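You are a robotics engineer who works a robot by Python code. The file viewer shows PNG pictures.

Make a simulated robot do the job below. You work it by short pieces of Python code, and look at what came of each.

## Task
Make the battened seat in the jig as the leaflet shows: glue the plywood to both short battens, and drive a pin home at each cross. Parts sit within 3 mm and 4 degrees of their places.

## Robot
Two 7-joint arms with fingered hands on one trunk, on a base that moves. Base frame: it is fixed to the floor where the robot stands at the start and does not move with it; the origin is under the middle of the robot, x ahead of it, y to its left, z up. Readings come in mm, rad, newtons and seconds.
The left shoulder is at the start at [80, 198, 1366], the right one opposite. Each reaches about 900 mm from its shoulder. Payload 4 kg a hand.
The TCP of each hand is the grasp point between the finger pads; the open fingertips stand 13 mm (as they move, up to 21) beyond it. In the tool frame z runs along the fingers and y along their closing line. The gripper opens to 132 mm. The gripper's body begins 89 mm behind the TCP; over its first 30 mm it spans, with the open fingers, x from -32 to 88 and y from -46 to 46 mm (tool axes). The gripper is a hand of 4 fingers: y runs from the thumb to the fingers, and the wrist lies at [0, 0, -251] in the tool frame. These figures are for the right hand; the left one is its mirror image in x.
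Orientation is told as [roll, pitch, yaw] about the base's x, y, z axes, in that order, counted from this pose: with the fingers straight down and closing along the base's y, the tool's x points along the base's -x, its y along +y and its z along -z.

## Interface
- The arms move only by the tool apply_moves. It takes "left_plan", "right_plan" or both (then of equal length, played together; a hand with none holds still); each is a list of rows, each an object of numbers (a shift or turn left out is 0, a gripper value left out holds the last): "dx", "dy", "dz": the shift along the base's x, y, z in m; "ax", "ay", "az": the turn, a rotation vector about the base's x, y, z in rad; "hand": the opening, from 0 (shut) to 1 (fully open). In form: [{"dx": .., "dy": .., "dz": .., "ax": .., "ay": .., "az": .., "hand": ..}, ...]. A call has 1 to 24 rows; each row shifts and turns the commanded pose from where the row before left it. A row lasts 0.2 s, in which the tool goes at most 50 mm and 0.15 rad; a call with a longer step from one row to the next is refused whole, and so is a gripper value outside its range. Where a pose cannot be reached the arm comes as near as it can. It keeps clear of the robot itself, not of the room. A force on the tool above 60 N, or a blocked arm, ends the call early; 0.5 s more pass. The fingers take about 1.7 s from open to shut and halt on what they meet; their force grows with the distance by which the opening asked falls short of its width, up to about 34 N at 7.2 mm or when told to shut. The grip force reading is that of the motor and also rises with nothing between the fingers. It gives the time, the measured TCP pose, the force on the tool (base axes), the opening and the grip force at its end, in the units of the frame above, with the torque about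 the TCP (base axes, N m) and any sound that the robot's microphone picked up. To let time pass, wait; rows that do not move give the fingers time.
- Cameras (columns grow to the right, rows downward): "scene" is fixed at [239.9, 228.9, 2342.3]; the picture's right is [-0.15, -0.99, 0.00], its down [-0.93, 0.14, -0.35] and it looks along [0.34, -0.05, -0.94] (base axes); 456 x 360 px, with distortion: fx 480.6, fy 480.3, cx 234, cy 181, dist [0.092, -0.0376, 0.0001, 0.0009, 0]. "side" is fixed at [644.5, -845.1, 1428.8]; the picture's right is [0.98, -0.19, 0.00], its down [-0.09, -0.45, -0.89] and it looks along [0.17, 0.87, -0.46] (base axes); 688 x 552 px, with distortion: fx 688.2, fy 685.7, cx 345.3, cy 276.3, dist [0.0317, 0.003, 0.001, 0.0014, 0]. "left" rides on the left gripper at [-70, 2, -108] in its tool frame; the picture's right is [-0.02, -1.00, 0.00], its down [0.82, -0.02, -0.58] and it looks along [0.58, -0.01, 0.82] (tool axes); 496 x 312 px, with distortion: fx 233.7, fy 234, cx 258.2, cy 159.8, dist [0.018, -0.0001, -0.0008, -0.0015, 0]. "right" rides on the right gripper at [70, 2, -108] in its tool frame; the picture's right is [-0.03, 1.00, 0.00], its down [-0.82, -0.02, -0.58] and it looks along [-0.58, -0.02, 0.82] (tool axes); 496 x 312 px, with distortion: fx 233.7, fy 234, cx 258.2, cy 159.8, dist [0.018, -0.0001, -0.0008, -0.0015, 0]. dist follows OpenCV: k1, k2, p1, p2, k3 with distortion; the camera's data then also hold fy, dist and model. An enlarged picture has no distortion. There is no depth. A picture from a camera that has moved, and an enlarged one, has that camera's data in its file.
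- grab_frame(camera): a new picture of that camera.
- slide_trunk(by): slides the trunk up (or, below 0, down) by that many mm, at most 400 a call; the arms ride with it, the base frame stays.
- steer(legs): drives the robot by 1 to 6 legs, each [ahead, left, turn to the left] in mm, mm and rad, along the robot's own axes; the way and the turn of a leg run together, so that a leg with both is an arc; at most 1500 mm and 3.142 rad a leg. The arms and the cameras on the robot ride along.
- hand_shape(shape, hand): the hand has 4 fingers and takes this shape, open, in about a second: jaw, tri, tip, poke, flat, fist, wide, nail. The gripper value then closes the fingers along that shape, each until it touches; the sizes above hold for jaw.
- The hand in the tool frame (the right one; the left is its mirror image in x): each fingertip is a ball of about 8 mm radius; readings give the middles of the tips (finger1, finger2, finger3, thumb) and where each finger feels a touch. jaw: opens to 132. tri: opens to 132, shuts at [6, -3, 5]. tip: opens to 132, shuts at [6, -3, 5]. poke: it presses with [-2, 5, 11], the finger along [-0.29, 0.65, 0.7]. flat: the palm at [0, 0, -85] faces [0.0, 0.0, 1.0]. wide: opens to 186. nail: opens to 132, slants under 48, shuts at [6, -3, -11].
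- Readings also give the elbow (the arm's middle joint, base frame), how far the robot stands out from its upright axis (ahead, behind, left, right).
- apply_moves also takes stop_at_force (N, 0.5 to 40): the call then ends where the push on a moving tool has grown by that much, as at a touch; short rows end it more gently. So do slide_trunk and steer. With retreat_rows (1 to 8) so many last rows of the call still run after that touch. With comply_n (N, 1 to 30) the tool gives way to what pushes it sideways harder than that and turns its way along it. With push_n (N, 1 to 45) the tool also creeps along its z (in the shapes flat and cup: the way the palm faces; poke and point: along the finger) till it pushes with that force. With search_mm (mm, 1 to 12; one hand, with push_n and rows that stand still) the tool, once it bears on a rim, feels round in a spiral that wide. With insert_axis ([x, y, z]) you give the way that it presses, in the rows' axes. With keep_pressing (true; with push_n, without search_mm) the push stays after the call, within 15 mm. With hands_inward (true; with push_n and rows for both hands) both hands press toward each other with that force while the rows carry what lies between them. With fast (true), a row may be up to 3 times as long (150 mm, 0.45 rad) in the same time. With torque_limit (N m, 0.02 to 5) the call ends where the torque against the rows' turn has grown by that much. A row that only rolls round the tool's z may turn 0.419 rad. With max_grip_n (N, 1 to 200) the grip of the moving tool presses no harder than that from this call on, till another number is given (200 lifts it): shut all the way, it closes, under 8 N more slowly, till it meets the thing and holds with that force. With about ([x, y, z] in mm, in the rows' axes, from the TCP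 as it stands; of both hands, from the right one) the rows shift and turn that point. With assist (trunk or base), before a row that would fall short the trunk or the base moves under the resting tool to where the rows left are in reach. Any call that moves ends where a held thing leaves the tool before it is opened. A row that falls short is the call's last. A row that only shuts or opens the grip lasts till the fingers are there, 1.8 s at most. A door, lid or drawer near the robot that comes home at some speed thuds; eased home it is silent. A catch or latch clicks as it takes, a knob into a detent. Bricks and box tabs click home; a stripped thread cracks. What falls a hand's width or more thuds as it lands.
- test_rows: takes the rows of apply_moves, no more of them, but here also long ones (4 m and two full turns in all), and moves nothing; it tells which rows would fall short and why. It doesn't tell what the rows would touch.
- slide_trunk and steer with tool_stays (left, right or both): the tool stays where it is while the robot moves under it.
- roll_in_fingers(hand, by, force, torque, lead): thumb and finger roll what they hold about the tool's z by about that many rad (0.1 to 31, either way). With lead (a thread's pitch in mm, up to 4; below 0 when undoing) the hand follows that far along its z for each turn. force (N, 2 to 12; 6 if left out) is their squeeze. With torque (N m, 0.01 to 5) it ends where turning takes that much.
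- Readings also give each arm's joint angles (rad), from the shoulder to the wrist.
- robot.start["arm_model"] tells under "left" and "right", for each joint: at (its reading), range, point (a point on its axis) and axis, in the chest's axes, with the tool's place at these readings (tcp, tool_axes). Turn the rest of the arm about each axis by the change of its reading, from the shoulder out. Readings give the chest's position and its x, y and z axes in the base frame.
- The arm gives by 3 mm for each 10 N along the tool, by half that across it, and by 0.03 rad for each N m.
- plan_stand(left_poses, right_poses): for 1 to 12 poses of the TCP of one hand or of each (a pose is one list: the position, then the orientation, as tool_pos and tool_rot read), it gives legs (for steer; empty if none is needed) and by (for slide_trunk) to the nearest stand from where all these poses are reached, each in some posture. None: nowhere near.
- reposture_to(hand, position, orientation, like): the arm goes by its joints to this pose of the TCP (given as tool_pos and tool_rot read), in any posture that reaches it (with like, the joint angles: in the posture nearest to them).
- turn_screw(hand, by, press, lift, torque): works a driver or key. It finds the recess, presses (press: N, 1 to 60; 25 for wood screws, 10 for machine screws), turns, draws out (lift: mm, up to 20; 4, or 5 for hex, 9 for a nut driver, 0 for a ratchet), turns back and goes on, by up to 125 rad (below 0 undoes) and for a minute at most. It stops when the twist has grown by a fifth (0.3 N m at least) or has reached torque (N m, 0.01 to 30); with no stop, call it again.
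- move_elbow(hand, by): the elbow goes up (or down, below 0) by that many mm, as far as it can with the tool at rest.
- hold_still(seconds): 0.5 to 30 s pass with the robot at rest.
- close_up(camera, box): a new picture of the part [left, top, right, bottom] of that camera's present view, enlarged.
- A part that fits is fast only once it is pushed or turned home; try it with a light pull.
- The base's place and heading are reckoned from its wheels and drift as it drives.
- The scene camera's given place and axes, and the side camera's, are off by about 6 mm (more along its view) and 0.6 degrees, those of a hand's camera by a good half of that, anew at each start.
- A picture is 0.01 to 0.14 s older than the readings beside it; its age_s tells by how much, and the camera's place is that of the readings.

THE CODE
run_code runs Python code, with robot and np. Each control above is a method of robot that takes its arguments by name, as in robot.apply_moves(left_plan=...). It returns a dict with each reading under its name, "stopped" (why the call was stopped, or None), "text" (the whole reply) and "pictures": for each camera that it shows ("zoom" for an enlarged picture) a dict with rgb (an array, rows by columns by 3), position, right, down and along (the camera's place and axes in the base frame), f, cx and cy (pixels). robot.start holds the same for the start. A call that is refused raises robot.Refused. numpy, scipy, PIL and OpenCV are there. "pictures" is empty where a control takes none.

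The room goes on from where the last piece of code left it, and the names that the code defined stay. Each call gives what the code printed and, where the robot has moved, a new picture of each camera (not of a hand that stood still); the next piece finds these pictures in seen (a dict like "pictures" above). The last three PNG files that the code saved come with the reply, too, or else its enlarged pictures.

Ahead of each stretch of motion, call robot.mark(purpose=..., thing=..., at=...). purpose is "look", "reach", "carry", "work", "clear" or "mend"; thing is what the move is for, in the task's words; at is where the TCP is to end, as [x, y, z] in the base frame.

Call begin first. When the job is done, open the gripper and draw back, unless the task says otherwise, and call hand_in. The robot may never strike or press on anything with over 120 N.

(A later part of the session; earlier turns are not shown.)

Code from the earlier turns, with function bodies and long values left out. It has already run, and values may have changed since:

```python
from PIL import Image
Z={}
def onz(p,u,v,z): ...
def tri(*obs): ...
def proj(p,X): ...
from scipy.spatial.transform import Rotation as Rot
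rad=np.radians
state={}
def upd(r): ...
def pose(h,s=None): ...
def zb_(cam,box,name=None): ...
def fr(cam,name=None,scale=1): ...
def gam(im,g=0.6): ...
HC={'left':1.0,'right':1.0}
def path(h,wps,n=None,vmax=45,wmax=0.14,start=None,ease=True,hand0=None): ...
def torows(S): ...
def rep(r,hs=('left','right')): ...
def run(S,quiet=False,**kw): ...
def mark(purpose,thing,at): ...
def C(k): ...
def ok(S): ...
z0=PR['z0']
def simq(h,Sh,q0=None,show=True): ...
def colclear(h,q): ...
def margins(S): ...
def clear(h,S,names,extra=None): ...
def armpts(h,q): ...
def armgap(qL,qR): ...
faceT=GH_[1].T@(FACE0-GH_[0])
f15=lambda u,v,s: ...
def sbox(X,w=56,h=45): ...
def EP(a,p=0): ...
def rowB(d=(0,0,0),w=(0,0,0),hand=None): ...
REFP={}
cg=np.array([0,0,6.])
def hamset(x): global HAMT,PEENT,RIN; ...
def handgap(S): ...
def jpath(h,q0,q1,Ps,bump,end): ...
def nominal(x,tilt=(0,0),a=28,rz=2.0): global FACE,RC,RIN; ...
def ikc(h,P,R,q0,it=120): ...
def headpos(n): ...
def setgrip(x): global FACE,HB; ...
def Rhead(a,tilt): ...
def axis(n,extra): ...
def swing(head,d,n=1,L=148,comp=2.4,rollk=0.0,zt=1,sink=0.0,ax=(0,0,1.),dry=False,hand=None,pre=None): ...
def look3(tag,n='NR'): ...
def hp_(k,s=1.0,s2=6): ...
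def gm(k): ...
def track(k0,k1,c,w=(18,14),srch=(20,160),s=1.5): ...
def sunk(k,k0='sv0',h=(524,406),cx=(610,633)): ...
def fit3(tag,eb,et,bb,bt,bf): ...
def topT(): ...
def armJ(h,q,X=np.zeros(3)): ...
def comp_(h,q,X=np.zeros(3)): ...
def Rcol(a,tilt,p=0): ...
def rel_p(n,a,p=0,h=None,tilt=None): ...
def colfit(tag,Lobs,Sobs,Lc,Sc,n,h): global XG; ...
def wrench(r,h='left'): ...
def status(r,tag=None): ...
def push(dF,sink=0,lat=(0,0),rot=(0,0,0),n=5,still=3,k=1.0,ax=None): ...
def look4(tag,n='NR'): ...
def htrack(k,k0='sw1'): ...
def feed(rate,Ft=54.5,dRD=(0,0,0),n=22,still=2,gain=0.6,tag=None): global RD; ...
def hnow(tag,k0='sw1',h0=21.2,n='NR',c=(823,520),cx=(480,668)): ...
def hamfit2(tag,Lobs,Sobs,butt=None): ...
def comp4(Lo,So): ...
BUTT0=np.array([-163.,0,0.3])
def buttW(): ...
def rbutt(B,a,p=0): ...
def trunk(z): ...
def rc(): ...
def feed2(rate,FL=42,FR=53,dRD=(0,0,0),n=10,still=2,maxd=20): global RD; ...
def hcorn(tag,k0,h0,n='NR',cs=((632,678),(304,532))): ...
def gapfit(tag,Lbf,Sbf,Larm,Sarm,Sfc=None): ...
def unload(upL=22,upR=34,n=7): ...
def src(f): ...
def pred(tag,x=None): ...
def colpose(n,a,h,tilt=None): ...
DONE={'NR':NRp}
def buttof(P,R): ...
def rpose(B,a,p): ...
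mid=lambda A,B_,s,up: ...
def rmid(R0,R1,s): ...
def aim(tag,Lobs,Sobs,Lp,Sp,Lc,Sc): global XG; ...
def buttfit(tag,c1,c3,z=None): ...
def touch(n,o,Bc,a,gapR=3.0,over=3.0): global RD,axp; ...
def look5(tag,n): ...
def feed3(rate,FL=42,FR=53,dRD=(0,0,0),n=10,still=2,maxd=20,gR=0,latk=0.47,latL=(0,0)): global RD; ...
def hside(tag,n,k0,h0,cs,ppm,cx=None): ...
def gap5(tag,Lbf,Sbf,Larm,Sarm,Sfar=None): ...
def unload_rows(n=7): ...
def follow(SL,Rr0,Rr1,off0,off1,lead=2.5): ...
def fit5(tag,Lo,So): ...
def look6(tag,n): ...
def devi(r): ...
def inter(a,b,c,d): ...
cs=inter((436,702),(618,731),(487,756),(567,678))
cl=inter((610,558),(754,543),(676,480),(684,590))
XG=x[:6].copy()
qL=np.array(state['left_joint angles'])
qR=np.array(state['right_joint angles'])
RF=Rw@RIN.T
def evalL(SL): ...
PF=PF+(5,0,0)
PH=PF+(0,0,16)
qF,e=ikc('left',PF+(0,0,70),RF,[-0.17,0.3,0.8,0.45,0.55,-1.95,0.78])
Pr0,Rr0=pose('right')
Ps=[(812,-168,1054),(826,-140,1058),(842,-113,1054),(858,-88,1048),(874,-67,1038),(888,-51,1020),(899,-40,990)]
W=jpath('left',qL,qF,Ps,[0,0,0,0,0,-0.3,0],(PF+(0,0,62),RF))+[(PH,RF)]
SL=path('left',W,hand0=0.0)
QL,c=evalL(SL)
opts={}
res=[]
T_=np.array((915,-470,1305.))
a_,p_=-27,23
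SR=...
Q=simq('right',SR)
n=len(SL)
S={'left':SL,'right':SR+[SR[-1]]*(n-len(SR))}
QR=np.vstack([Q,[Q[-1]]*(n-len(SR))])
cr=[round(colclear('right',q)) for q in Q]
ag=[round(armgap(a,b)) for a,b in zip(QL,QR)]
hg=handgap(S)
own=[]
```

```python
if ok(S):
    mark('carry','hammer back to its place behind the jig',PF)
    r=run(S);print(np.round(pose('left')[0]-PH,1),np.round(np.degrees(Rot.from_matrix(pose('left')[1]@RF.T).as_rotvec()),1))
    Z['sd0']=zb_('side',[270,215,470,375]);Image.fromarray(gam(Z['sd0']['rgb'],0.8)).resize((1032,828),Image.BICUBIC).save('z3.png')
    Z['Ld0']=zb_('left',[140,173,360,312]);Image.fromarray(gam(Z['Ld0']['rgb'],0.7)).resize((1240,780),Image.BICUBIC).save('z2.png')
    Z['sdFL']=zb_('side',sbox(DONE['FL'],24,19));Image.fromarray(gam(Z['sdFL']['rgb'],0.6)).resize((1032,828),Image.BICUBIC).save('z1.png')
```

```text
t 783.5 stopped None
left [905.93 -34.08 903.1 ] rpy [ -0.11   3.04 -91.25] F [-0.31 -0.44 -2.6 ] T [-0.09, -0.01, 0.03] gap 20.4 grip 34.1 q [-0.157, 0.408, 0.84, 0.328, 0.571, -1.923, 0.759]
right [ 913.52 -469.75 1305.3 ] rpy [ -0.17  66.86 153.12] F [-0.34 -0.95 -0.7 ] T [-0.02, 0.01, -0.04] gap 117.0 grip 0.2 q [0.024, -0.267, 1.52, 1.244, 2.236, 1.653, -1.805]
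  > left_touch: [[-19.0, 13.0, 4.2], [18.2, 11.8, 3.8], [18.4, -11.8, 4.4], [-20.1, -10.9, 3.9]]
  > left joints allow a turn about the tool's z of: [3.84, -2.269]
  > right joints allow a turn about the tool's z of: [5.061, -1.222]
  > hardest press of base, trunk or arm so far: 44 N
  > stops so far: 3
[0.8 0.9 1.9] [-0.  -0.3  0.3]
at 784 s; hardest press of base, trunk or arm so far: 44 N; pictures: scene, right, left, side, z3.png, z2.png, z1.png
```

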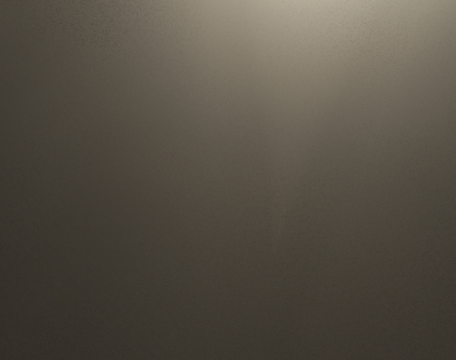

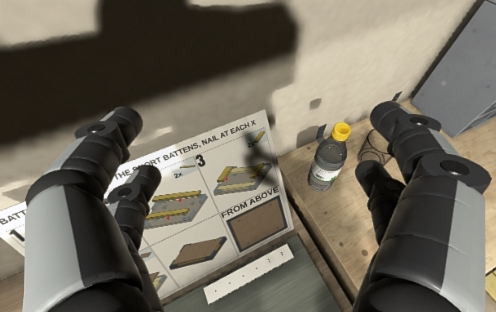

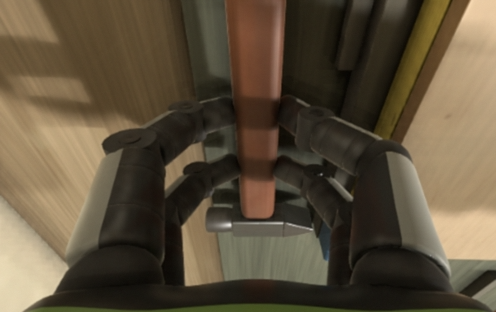

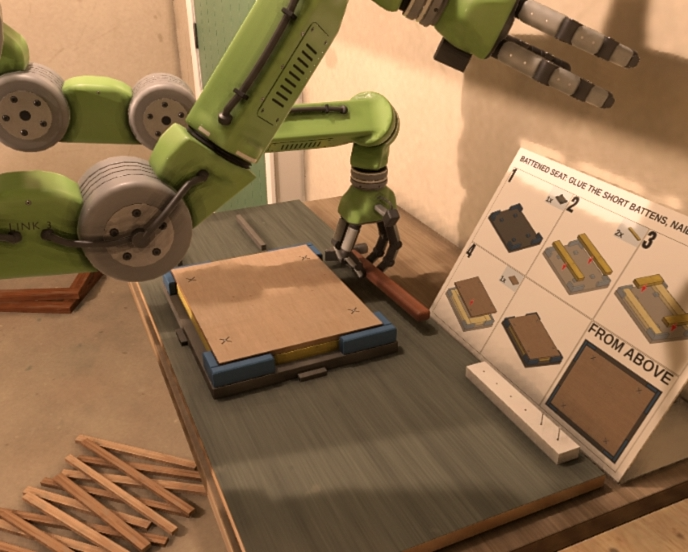

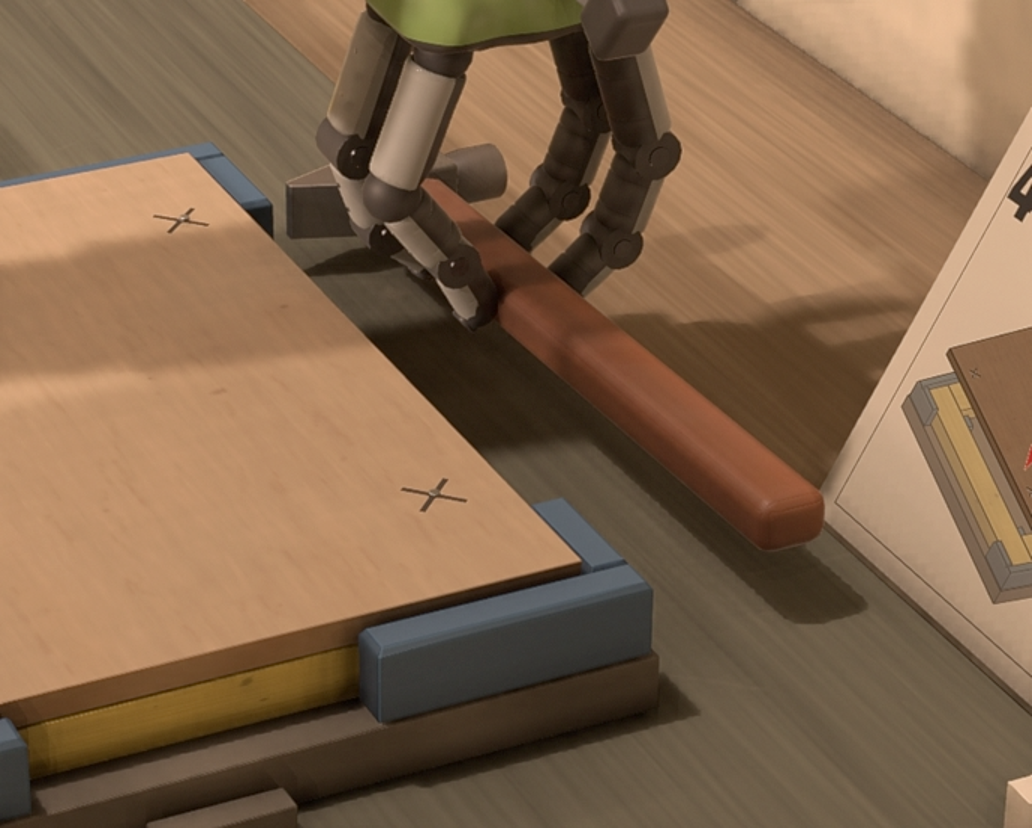

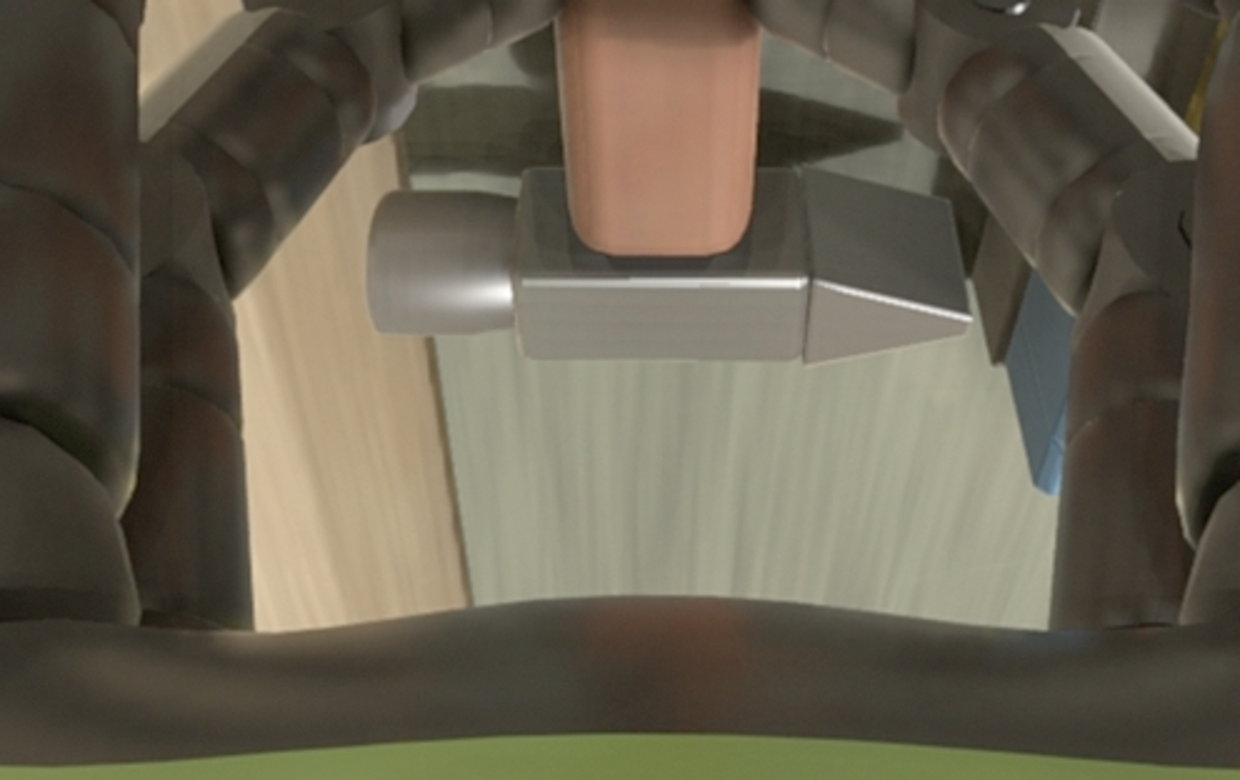

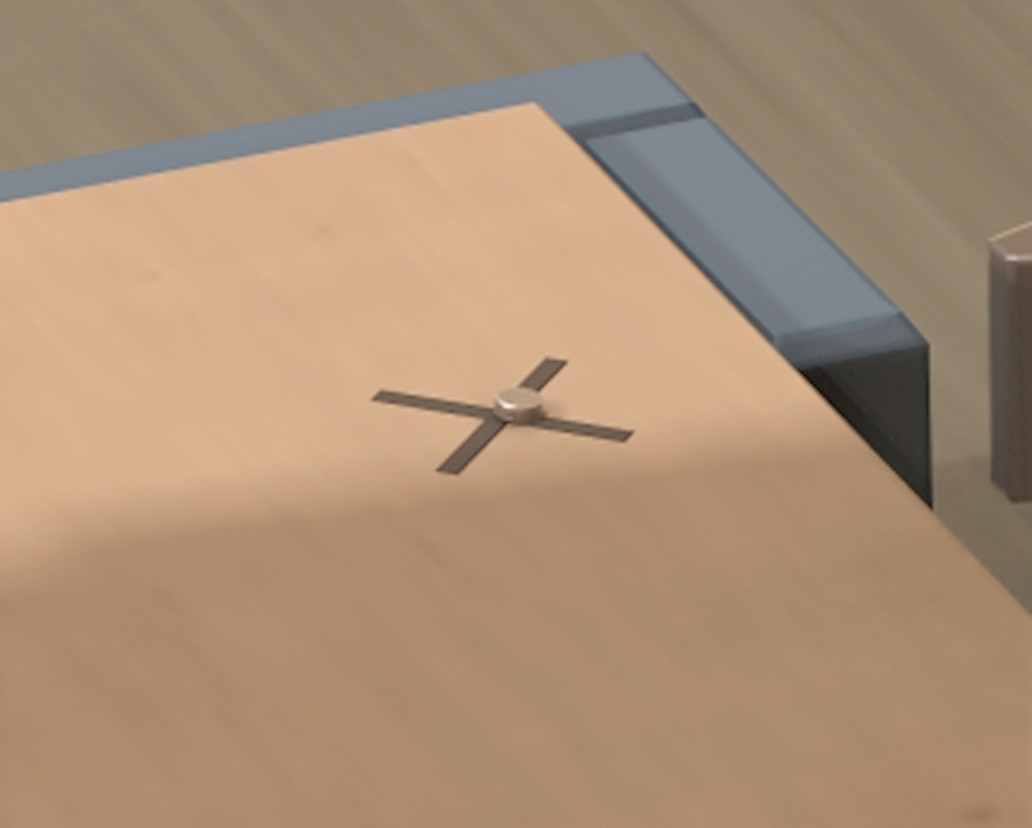

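```python
def headh(nm,kl,sl,Lc,Lh,ks_,Sc,Sh):
    ql,qs=C(kl),C(ks_);c,e1=tri((ql,*f15(*Lc,sl)),(qs,*f15(*Sc,1.5)));h_,e2=tri((ql,*f15(*Lh,sl)),(qs,*f15(*Sh,1.5)));print(nm,'cross',np.round(c,1),'head top - cross',np.round(h_-c,2),e1,e2)
headh('FL','LcF',2,(480,290),(494.5,264.5),'sdFL',inter((376,396),(629,437),(448,471),(557,360)),(518,398))
headh('FR','Lc7',2.5,inter((598,478),(740,438),(649,395),(693,526)),(672,453),'sc7z',inter((340,388),(640,443),(436,490),(543,341)),(491,402))
headh('NL','La9',2.5,inter((621,521),(761,506),(686,445),(695,585)),(690,512),'sa9z',inter((383,388),(637,435),(430,475),(590,349)),(504,400))
headh('NR','Ly0',2.5,inter((630,489),(776,453),(694,430),(725,543)),(703,467),'sy0',inter((450,697),(656,738),(495,777),(611,659)),(549,707))
ims=[]
for n_ in('NL','FL','NR','FR'):
    p=zb_('side',sbox(DONE[n_],24,19));Z['sf'+n_]=p;ims.append(np.array(Image.fromarray(gam(p['rgb'],0.7)[196:356,244:444]).resize((600,480),Image.BICUBIC)))
Image.fromarray(np.vstack([np.hstack(ims[:2]),np.hstack(ims[2:])])).save('z1.png')
p=zb_('side',[195,310,325,414]);Z['sf1']=p;Image.fromarray(gam(p['rgb'],0.7)).resize((1376,1104),Image.BICUBIC).save('z2.png')
p=zb_('side',[150,250,280,354]);Z['sf2']=p;Image.fromarray(gam(p['rgb'],0.6)).resize((1376,1104),Image.BICUBIC).save('z3.png')
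```

```text
FL cross [807.1  -0.2 921.8] head top - cross [ 0.84 -1.42  1.96] [0.6, 0.6] [0.7, 0.7]
FR cross [ 808.7 -188.   915.8] head top - cross [ 0.05 -0.21  1.09] [0.2, 0.2] [0.3, 0.3]
NL cross [618.7  17.5 914. ] head top - cross [-0.3  -0.24  1.11] [0.4, 0.4] [0.5, 0.5]
NR cross [ 616.2 -181.3  913.2] head top - cross [-0.24  0.19  1.03] [0.7, 0.7] [0.7, 0.7]
at 784 s; hardest press of base, trunk or arm so far: 44 N; pictures: z1.png, z2.png, z3.png
```

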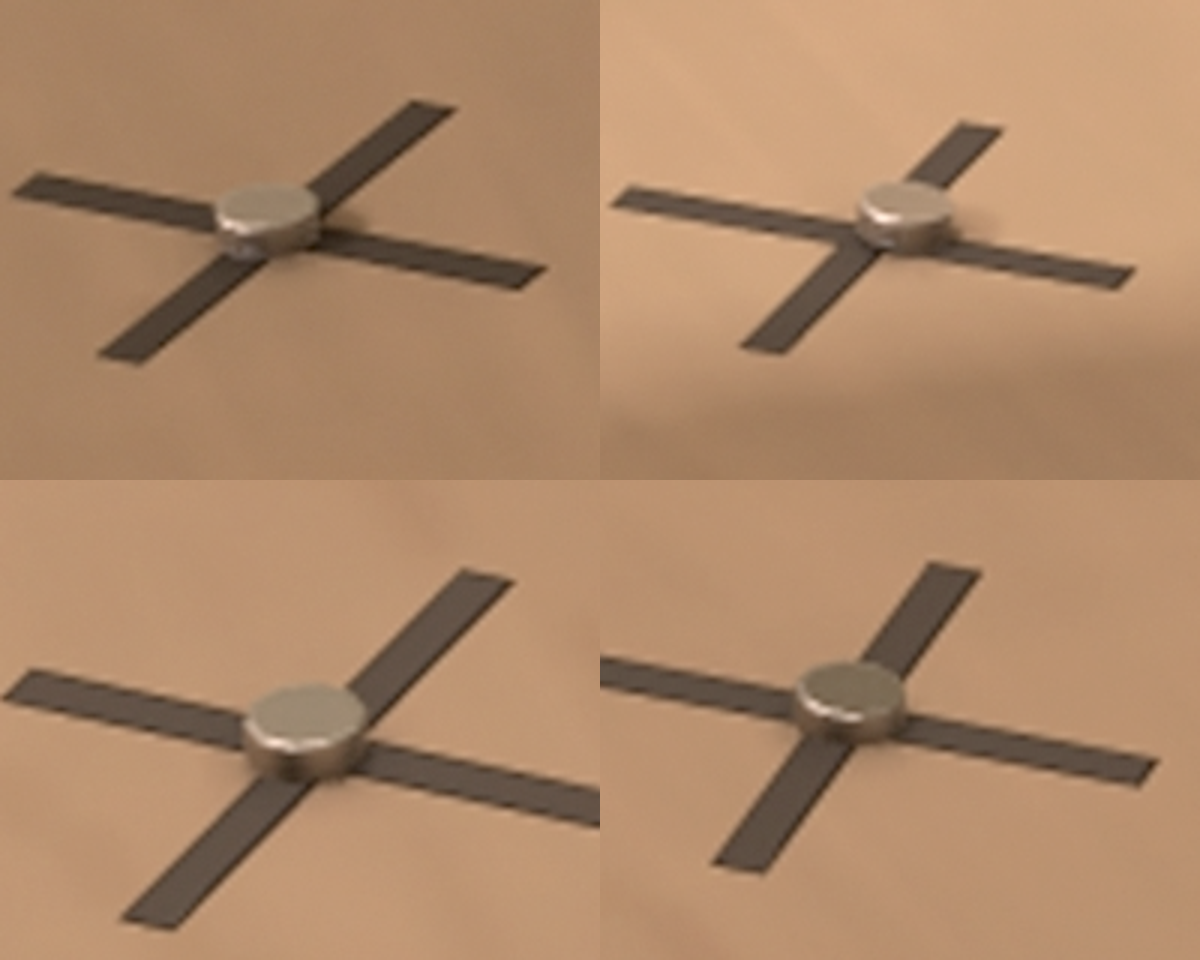

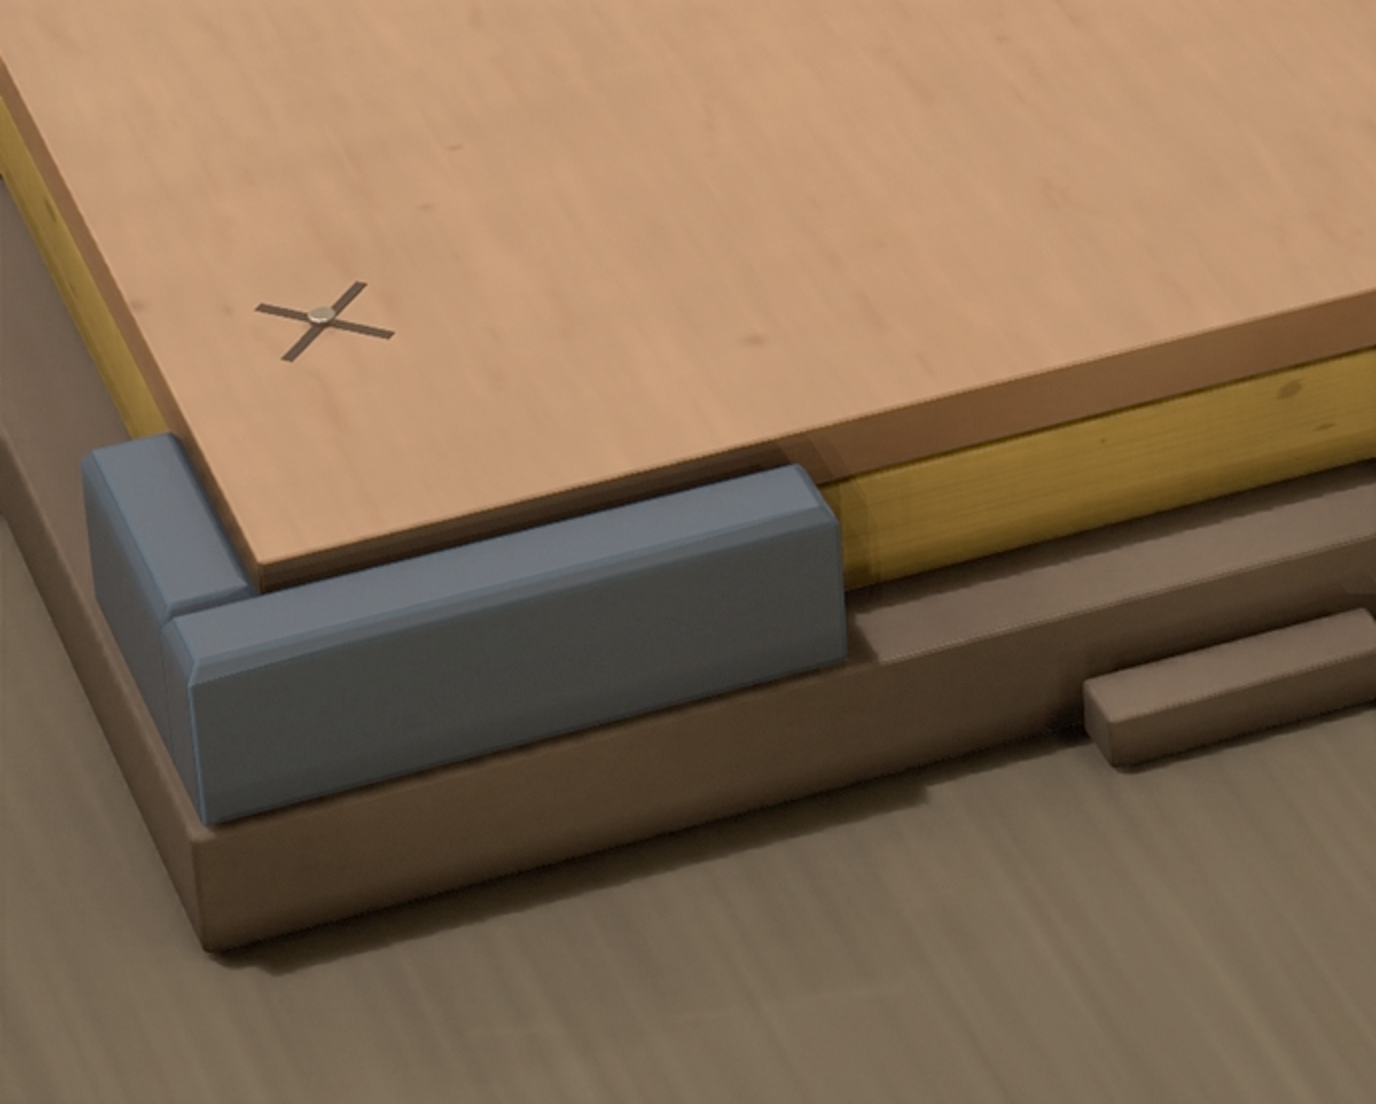

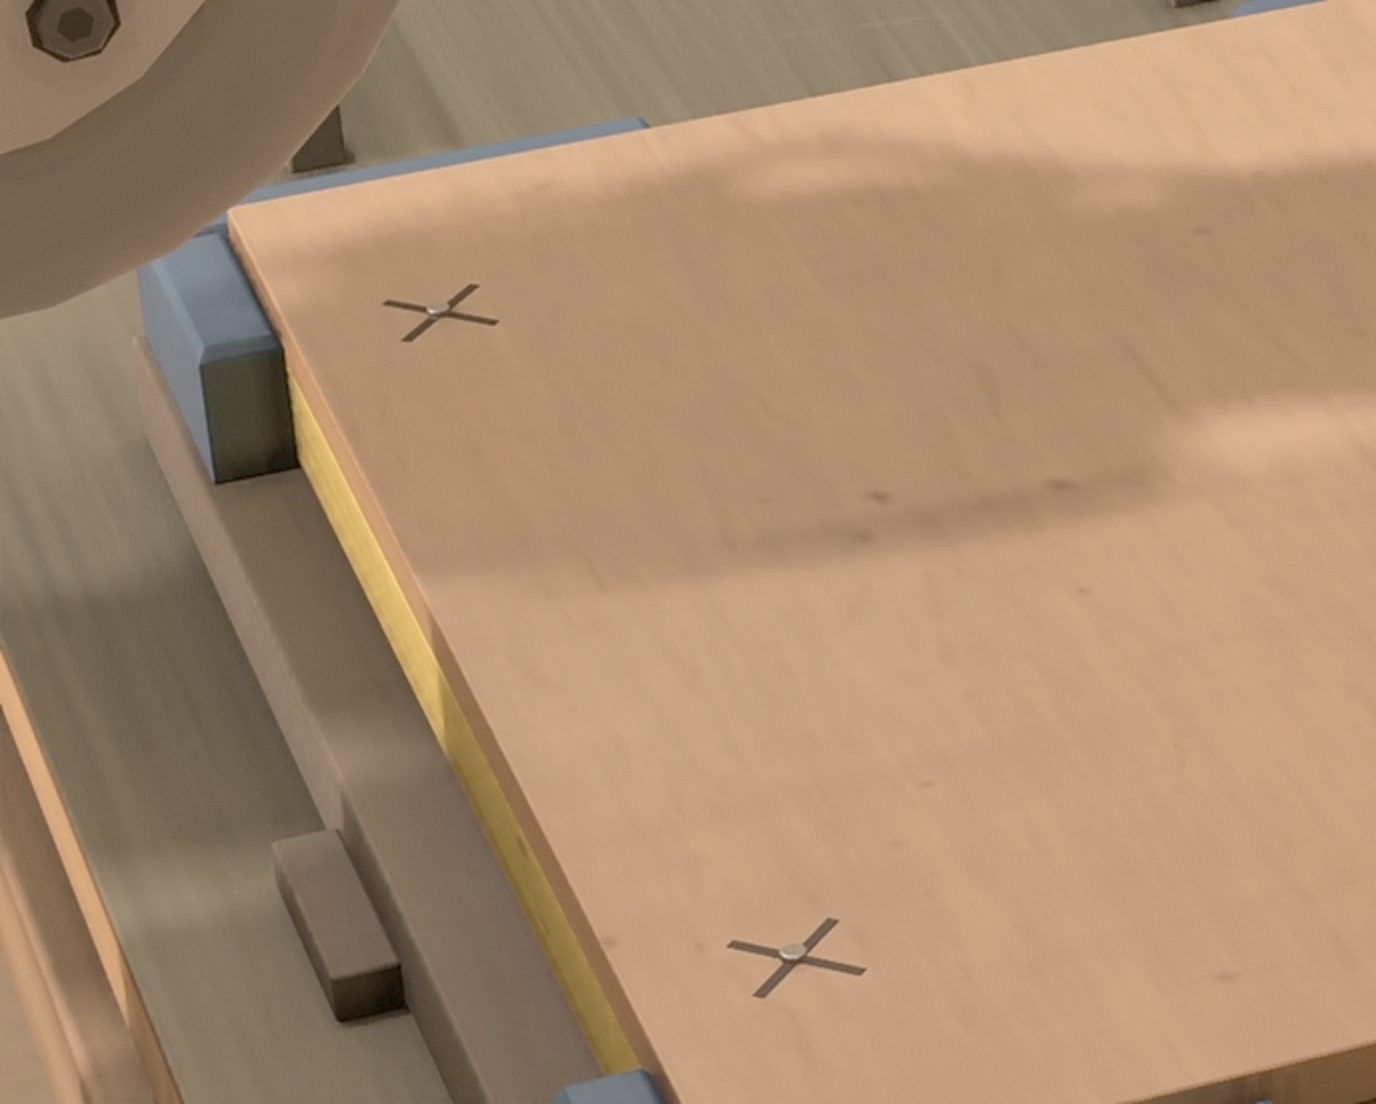

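```python
ql,qs=C('Lb0'),C('sb0');cx,_=tri((ql,*f15(*cl,2.5)),(qs,*f15(*cs,1.5)));hd,_=tri((ql,*f15(691,453,2.5)),(qs,*f15(561,503,1.5)));rel0=hd-cx;print('head over cross before',rel0)
q2=C('sdFL');c2=inter((376,396),(629,437),(448,471),(557,360));X2=onz(q2,*f15(*c2,1.5),913.5)
for ln in((7.0,-2.7),(7.2,-3.5),(6.6,-2.0)):
    ax=np.r_[np.tan(np.radians(ln)),1];ss=np.linspace(20,24,401);e=[np.linalg.norm((proj(q2,X2+rel0-ax*s)+0.5)*1.5-(517.5,399)) for s in ss];i=int(np.argmin(e));print(ln,'head top now',np.round(rel0-ax*ss[i],2),'miss px %.1f'%e[i])
q=C('Ld0');print('jig base edge',onz(q,*f15(993,362,2.5),z0),'bench edge',onz(q,*f15(455,480,2.5),z0))
P,R=q['toolf'];print([np.round(P+R@(cg+XG[3:]+RIN@(X-cg)),1).tolist() for X in(REFP['eb'],REFP['bb'],faceT,BUTT0)])
```

```text
head over cross before [ 3.7  -1.69 23.53]
(7.0, -2.7) head top now [ 0.99 -0.65  1.51] miss px 0.2
(7.2, -3.5) head top now [ 0.9  -0.34  1.42] miss px 2.6
(6.6, -2.0) head top now [ 1.15 -0.92  1.56] miss px 3.7
jig base edge [845.03 103.17 869.28] bench edge [948.12 144.91 869.28]
[[864.3, 40.7, 886.0], [886.3, 31.9, 886.3], [947.0, 42.0, 896.0], [904.9, -227.5, 896.9]]
at 784 s; hardest press of base, trunk or arm so far: 44 N; pictures: none, as the robot has not moved
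```

```python
uv=proj(C(fr('left')),np.array([813.1,13.4,913.5]));print(uv)
u_,v_=[int(t) for t in uv];b=[max(0,min(496-83,u_-41)),max(0,min(312-52,v_-26))];b+=[b[0]+83,b[1]+52]
Z['LdF']=zb_('left',b);Image.fromarray(gam(Z['LdF']['rgb'],0.7)).resize((1240,780),Image.BICUBIC).save('z2.png');print((proj(C('LdF'),np.array([813.1,13.4,913.5]))+0.5)*2.5)
```

```text
[400.16 216.59]
[618.96 398.76]
at 784 s; hardest press of base, trunk or arm so far: 44 N; pictures: z2.png
```

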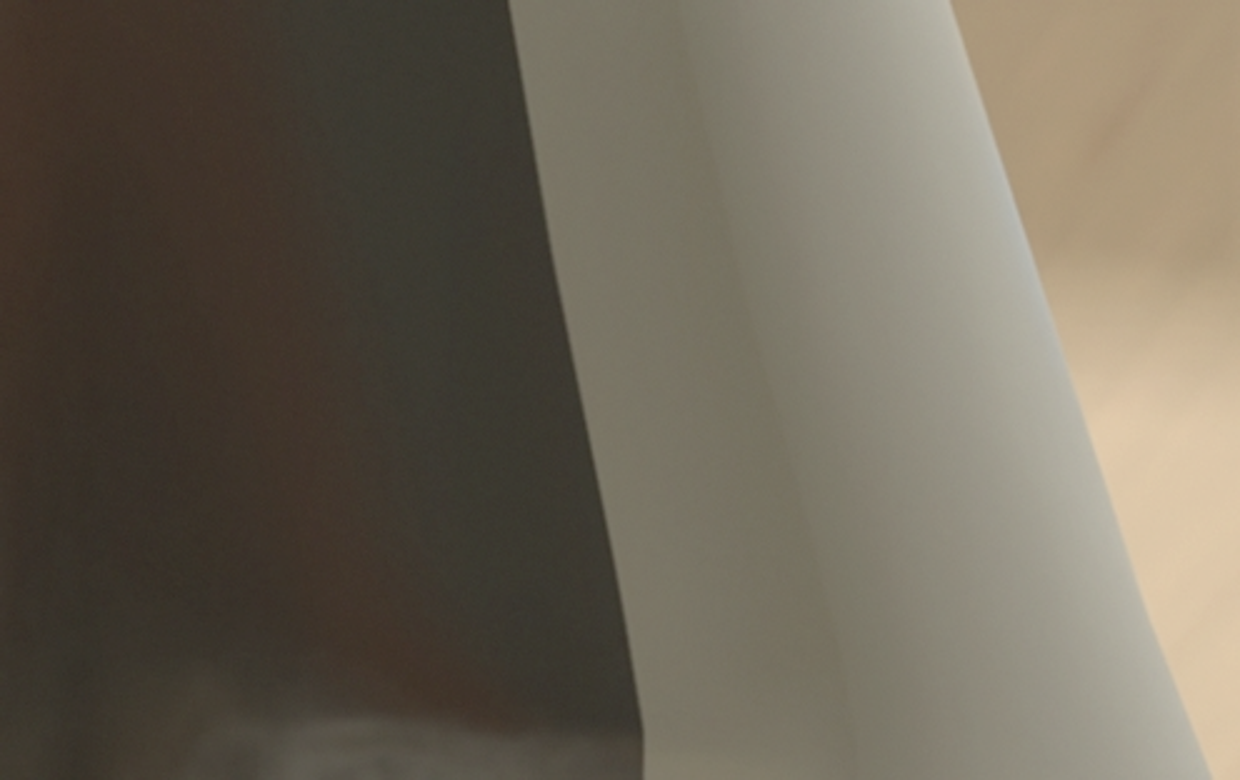

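```python
mark('carry','hammer back to its place behind the jig',PF+(-1,0,0))
rows=[rowB((-1.5,0,-4.5)),rowB((-0.5,0,-4.5)),rowB((0,0,-4)),rowB((0,0,-2.5)),rowB((0,0,-1.5)),rowB((0,0,-1.2)),rowB((0,0,-1.0)),rowB((0,0,-0.8))]
r=upd(robot.apply_moves(left_plan=rows,stop_at_force=3.0));rep(r,('left',))
Z['sd1']=zb_('side',[310,225,450,337]);Image.fromarray(gam(Z['sd1']['rgb'],0.7)).resize((1032,828),Image.BICUBIC).save('z3.png')
Z['Ld1']=zb_('left',[140,173,360,312]);Image.fromarray(gam(Z['Ld1']['rgb'],0.7)).resize((1240,780),Image.BICUBIC).save('z2.png')
```

```text
t 785.5 stopped stopped in row 7 (left hand): the force on the tool changed by as much as was asked; the commanded pose now lies on the row's line, as far along as the tool got
left [902.44 -33.63 885.6 ] rpy [ -0.06   3.5  -91.25] F [-0.32 -0.03 -0.9 ] T [0.02, -0.07, 0.0] gap 20.4 grip 33.9 q [-0.161, 0.403, 0.794, 0.353, 0.546, -1.888, 0.747]
  > left_touch: [[-18.7, 13.2, 3.5], [17.5, 11.9, 4.1], [19.2, -11.9, 4.5], [-19.8, -11.9, 3.9]]
  > left joints allow a turn about the tool's z of: [3.84, -2.269]
  > hardest press of base, trunk or arm so far: 44 N
  > stops so far: 3
  > stopped in row 7 (left hand): the force on the tool changed by as much as was asked; the commanded pose now lies on the row's line, as far along as the tool got
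at 785 s; hardest press of base, trunk or arm so far: 44 N; pictures: scene, left, side, z3.png, z2.png
```

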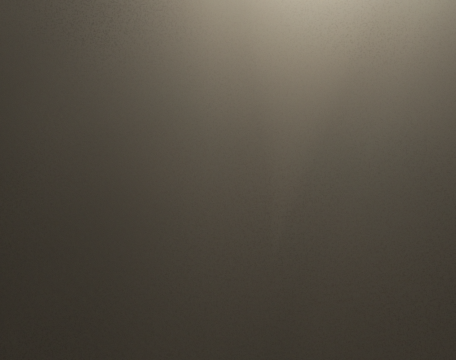

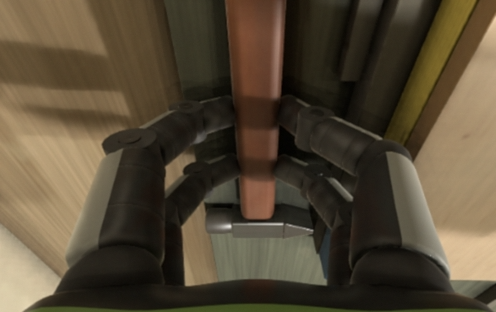

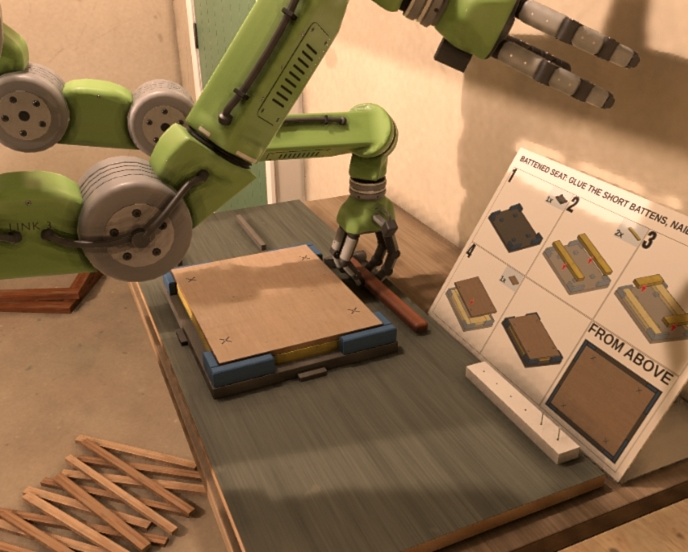

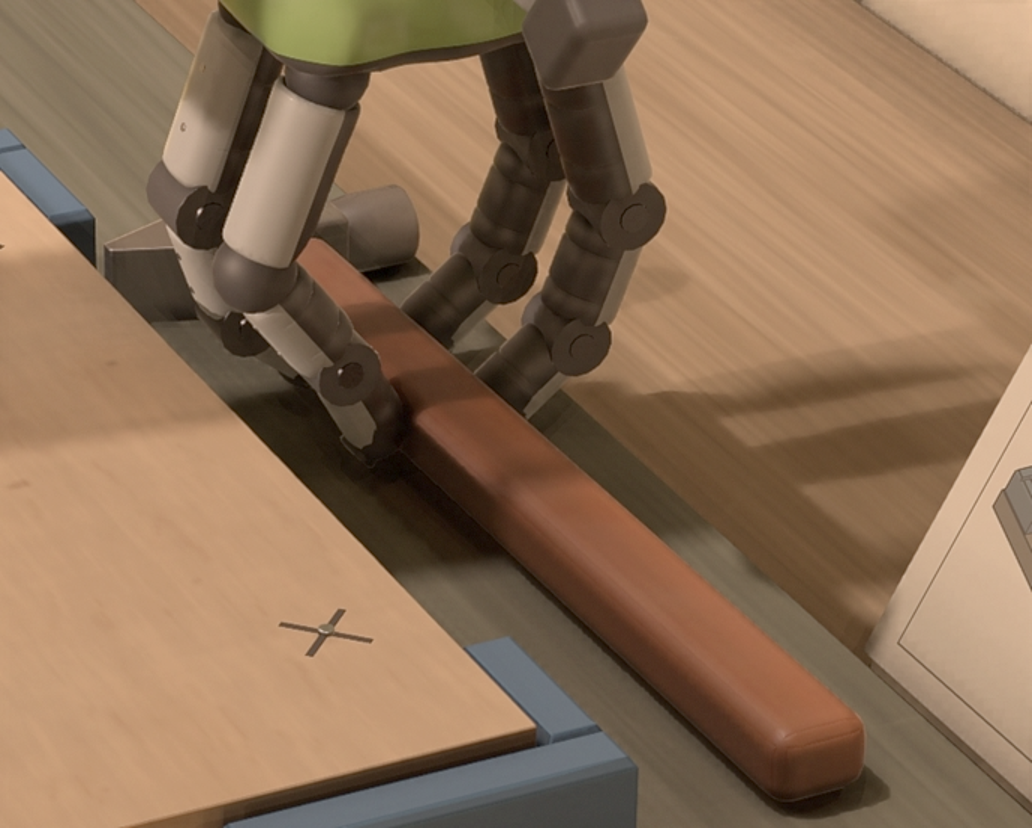

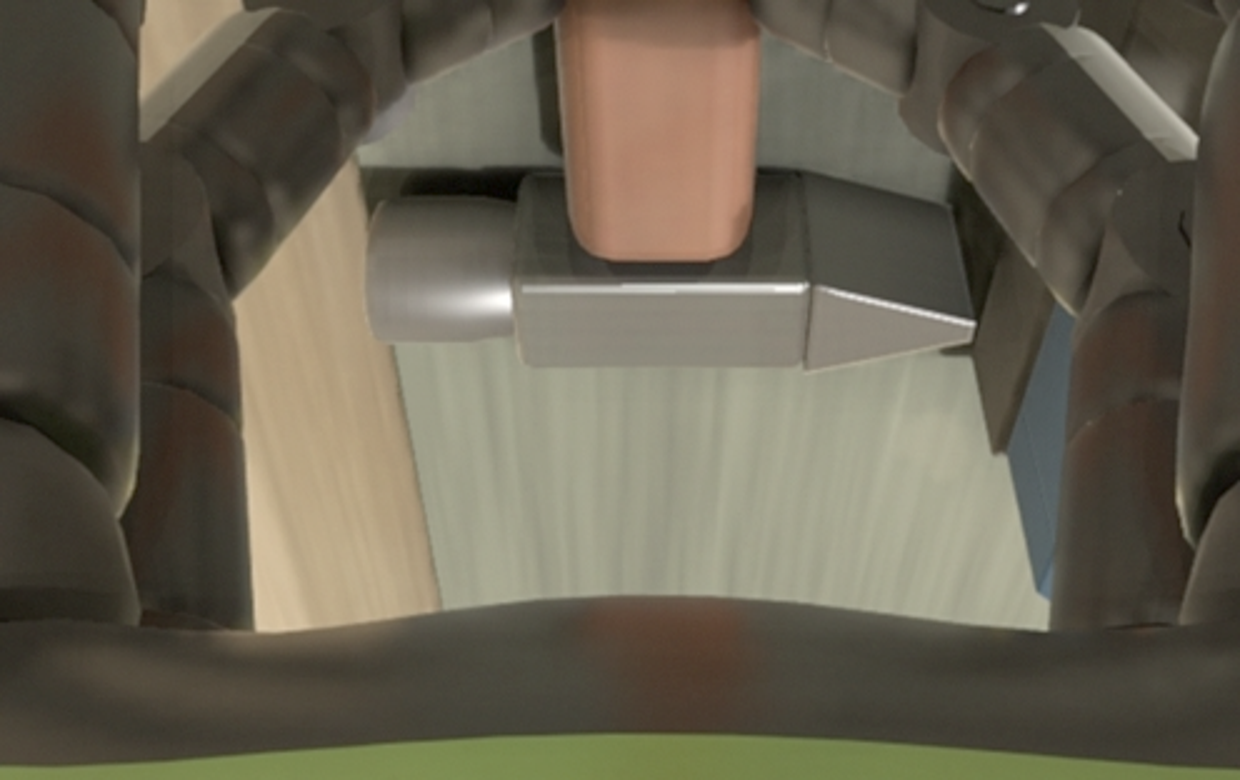

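```python
P0,R0=pose('left');g0=37/132
W=[(P0+(2,0,30),R0,g0),(P0+(0,8,85),R0,g0),((868,50,1060),R0,0.7),((835,120,1105),R0,1.0)]
SL=path('left',W,hand0=g0,vmax=36);Q=simq('left',SL);qR=np.array(state['right_joint angles'])
cl_=[round(colclear('left',q)) for q in Q];ag=[round(armgap(q,qR)) for q in Q];c=clear('left',SL,['top','leaf','bottle','fences']);print(cl_,ag,{k:v.tolist() for k,v in c.items()})
if min(cl_)>35 and margins({'left':SL}) and ok({'left':SL}):
    mark('clear','let go of the hammer and draw back',W[-1][0])
    r=upd(robot.apply_moves(left_plan=[rowB(hand=g0)]+torows(SL)));HC['left']=1.0;rep(r)
    Z['se0']=zb_('side',[140,150,640,552]);Image.fromarray(gam(Z['se0']['rgb'],0.8)).resize((1376,1104),Image.BICUBIC).save('z3.png')
```

```text
left end [0.15, 0.11, 1.65, 0.22, 1.01, -2.62, 0.89] min [-0.16, 0.11, 0.79, 0.22, 0.54, -2.62, 0.75] max [0.15, 0.41, 1.65, 0.35, 1.01, -1.89, 0.91] err 0.001
[150, 150, 147, 145, 142, 136, 130, 127, 125, 124, 124] [244, 244, 244, 247, 252, 259, 265, 266, 268, 268, 269] {'top': [9, 17, 32, 52, 75, 97, 119, 141, 160, 173, 180], 'leaf': [99, 105, 112, 127, 149, 177, 207, 236, 267, 289, 300], 'bottle': [399, 400, 400, 397, 386, 363, 337, 312, 288, 270, 260], 'fences': [-4, 4, 20, 45, 72, 97, 120, 142, 160, 172, 178]}
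left end [0.15, 0.11, 1.65, 0.22, 1.01, -2.62, 0.89] min [-0.16, 0.11, 0.79, 0.22, 0.54, -2.62, 0.75] max [0.15, 0.41, 1.65, 0.35, 1.01, -1.89, 0.91] err 0.001
  column clearance 124
MARGIN left
at 785 s; hardest press of base, trunk or arm so far: 44 N; pictures: none, as the robot has not moved
```

```python
Rt=lambda d:Rot.from_rotvec([0,-rad(d),0]).as_matrix()@R0
W=[(P0+(2,0,30),R0,g0),(P0+(1,8,80),R0,g0),((895,45,1035),Rt(12),0.7),((885,120,1085),Rt(26),1.0)]
SL=path('left',W,hand0=g0,vmax=36);Q=simq('left',SL)
cl_=[round(colclear('left',q)) for q in Q];ag=[round(armgap(q,qR)) for q in Q];c=clear('left',SL,['top','leaf','bottle']);print(cl_,ag,{k:v.tolist() for k,v in c.items()},np.round(Rt(26)[:,2],2))
print('arm to bottle',min((np.linalg.norm(armpts('left',q)[:,:3]-(646.6,367,998),axis=1)-armpts('left',q)[:,3]).min() for q in Q))
if min(cl_)>35 and margins({'left':SL}) and ok({'left':SL}):
    mark('clear','let go of the hammer and draw back',W[-1][0])
    r=upd(robot.apply_moves(left_plan=[rowB(hand=g0)]+torows(SL)));HC['left']=1.0;rep(r)
    Z['se0']=zb_('side',[140,150,640,552]);Image.fromarray(gam(Z['se0']['rgb'],0.8)).resize((1376,1104),Image.BICUBIC).save('z3.png')
```

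```text
left end [0.17, -0.23, 1.48, 0.87, 0.7, -2.05, 0.52] min [-0.16, -0.23, 0.79, 0.32, 0.54, -2.17, 0.52] max [0.17, 0.41, 1.48, 0.87, 0.7, -1.89, 0.84] err 0.001
[150, 150, 148, 146, 131, 116, 103, 89, 77, 70, 68] [244, 244, 244, 247, 251, 257, 265, 265, 262, 259, 258] {'top': [9, 17, 29, 48, 64, 78, 92, 105, 116, 124, 129], 'leaf': [99, 104, 111, 124, 145, 171, 198, 225, 254, 275, 286], 'bottle': [399, 400, 400, 397, 385, 363, 340, 317, 293, 277, 269]} [ 0.44  0.06 -0.9 ]
arm to bottle 316.87509574572414
left end [0.17, -0.23, 1.48, 0.87, 0.7, -2.05, 0.52] min [-0.16, -0.23, 0.79, 0.32, 0.54, -2.17, 0.52] max [0.17, 0.41, 1.48, 0.87, 0.7, -1.89, 0.84] err 0.001
  column clearance 68
t 789.5 stopped None
left [ 885.72  119.88 1085.6 ] rpy [ 25.84   3.21 -89.81] F [ 0.22 -0.36 -0.3 ] T [0.01, 0.03, -0.05] gap 130.8 grip 0.2 q [0.166, -0.229, 1.504, 0.85, 0.71, -2.053, 0.524]
right [ 913.54 -468.83 1306.2 ] rpy [ -0.06  66.86 153.12] F [ 0.39 -0.1  -0.9 ] T [-0.0, 0.02, 0.01] gap 117.0 grip 0.1 q [0.024, -0.269, 1.543, 1.22, 2.236, 1.649, -1.801]
  > left joints allow a turn about the tool's z of: [3.84, -2.443]
  > hardest press of base, trunk or arm so far: 44 N
  > stops so far: 3
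at 790 s; hardest press of base, trunk or arm so far: 44 N; pictures: scene, left, side, z3.png
```

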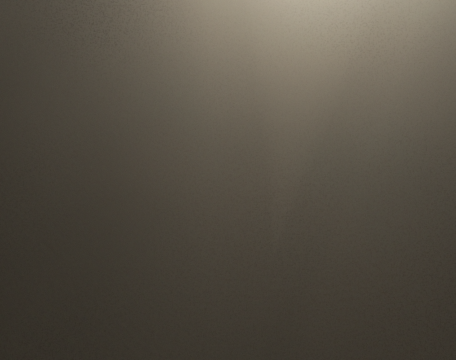

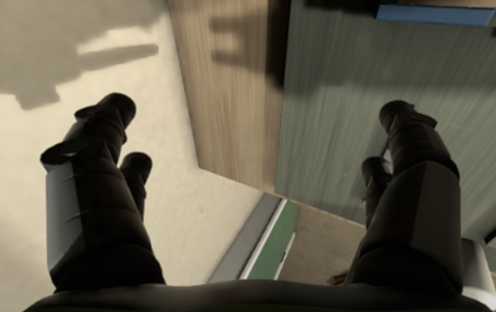

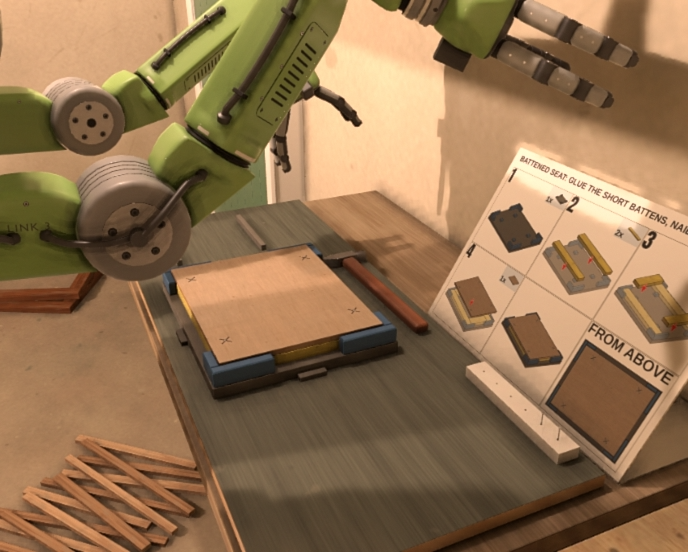

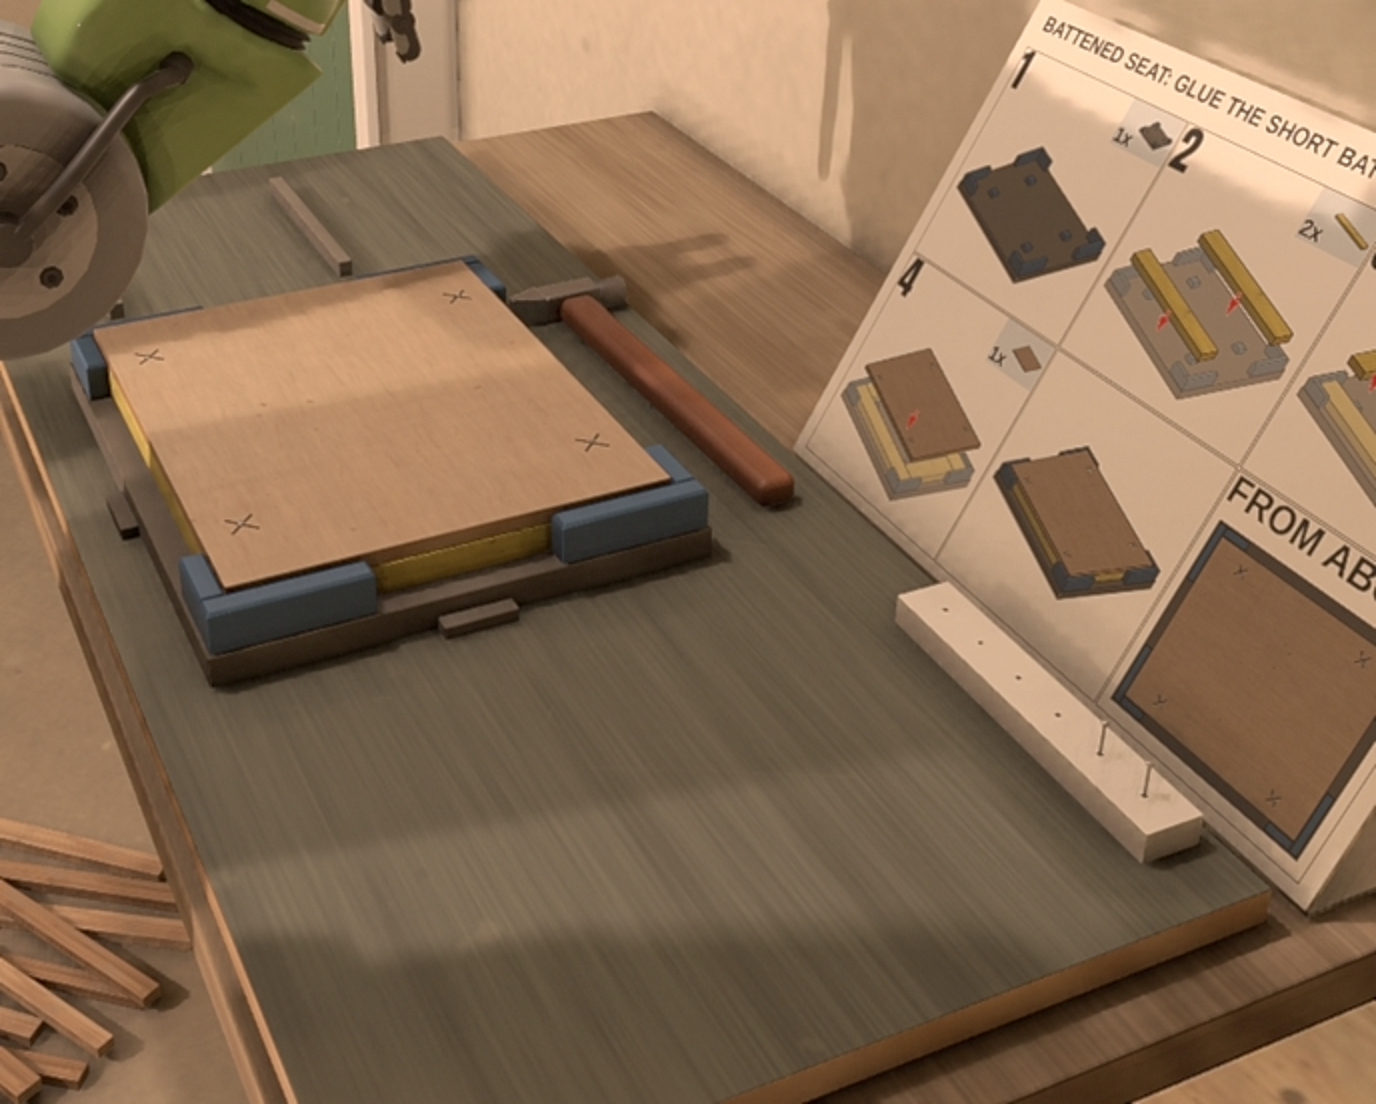

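```python
a0=robot.start['pictures']['side']['rgb'];a1=robot.grab_frame(camera='side')['pictures']['side']['rgb']
cr_=lambda a:np.array(Image.fromarray(gam(a,0.8)[150:500,130:620]).resize((980,700),Image.BICUBIC))
Image.fromarray(np.vstack([cr_(a0),cr_(a1)])).save('z1.png')
ims=[]
for X in((594,68,912),(837,68,912),(594,-234,912),(837,-234,912)):
    p=zb_('side',sbox(np.array(X,float),50,40));ims.append(gam(p['rgb'],0.7))
Image.fromarray(np.vstack([np.hstack(ims[:2]),np.hstack(ims[2:])])).save('z2.png')
print(proj(C(fr('left')),np.array([646.6,367,930])))
```

```text
[472.05 286.33]
at 790 s; hardest press of base, trunk or arm so far: 44 N; pictures: z1.png, z2.png
```

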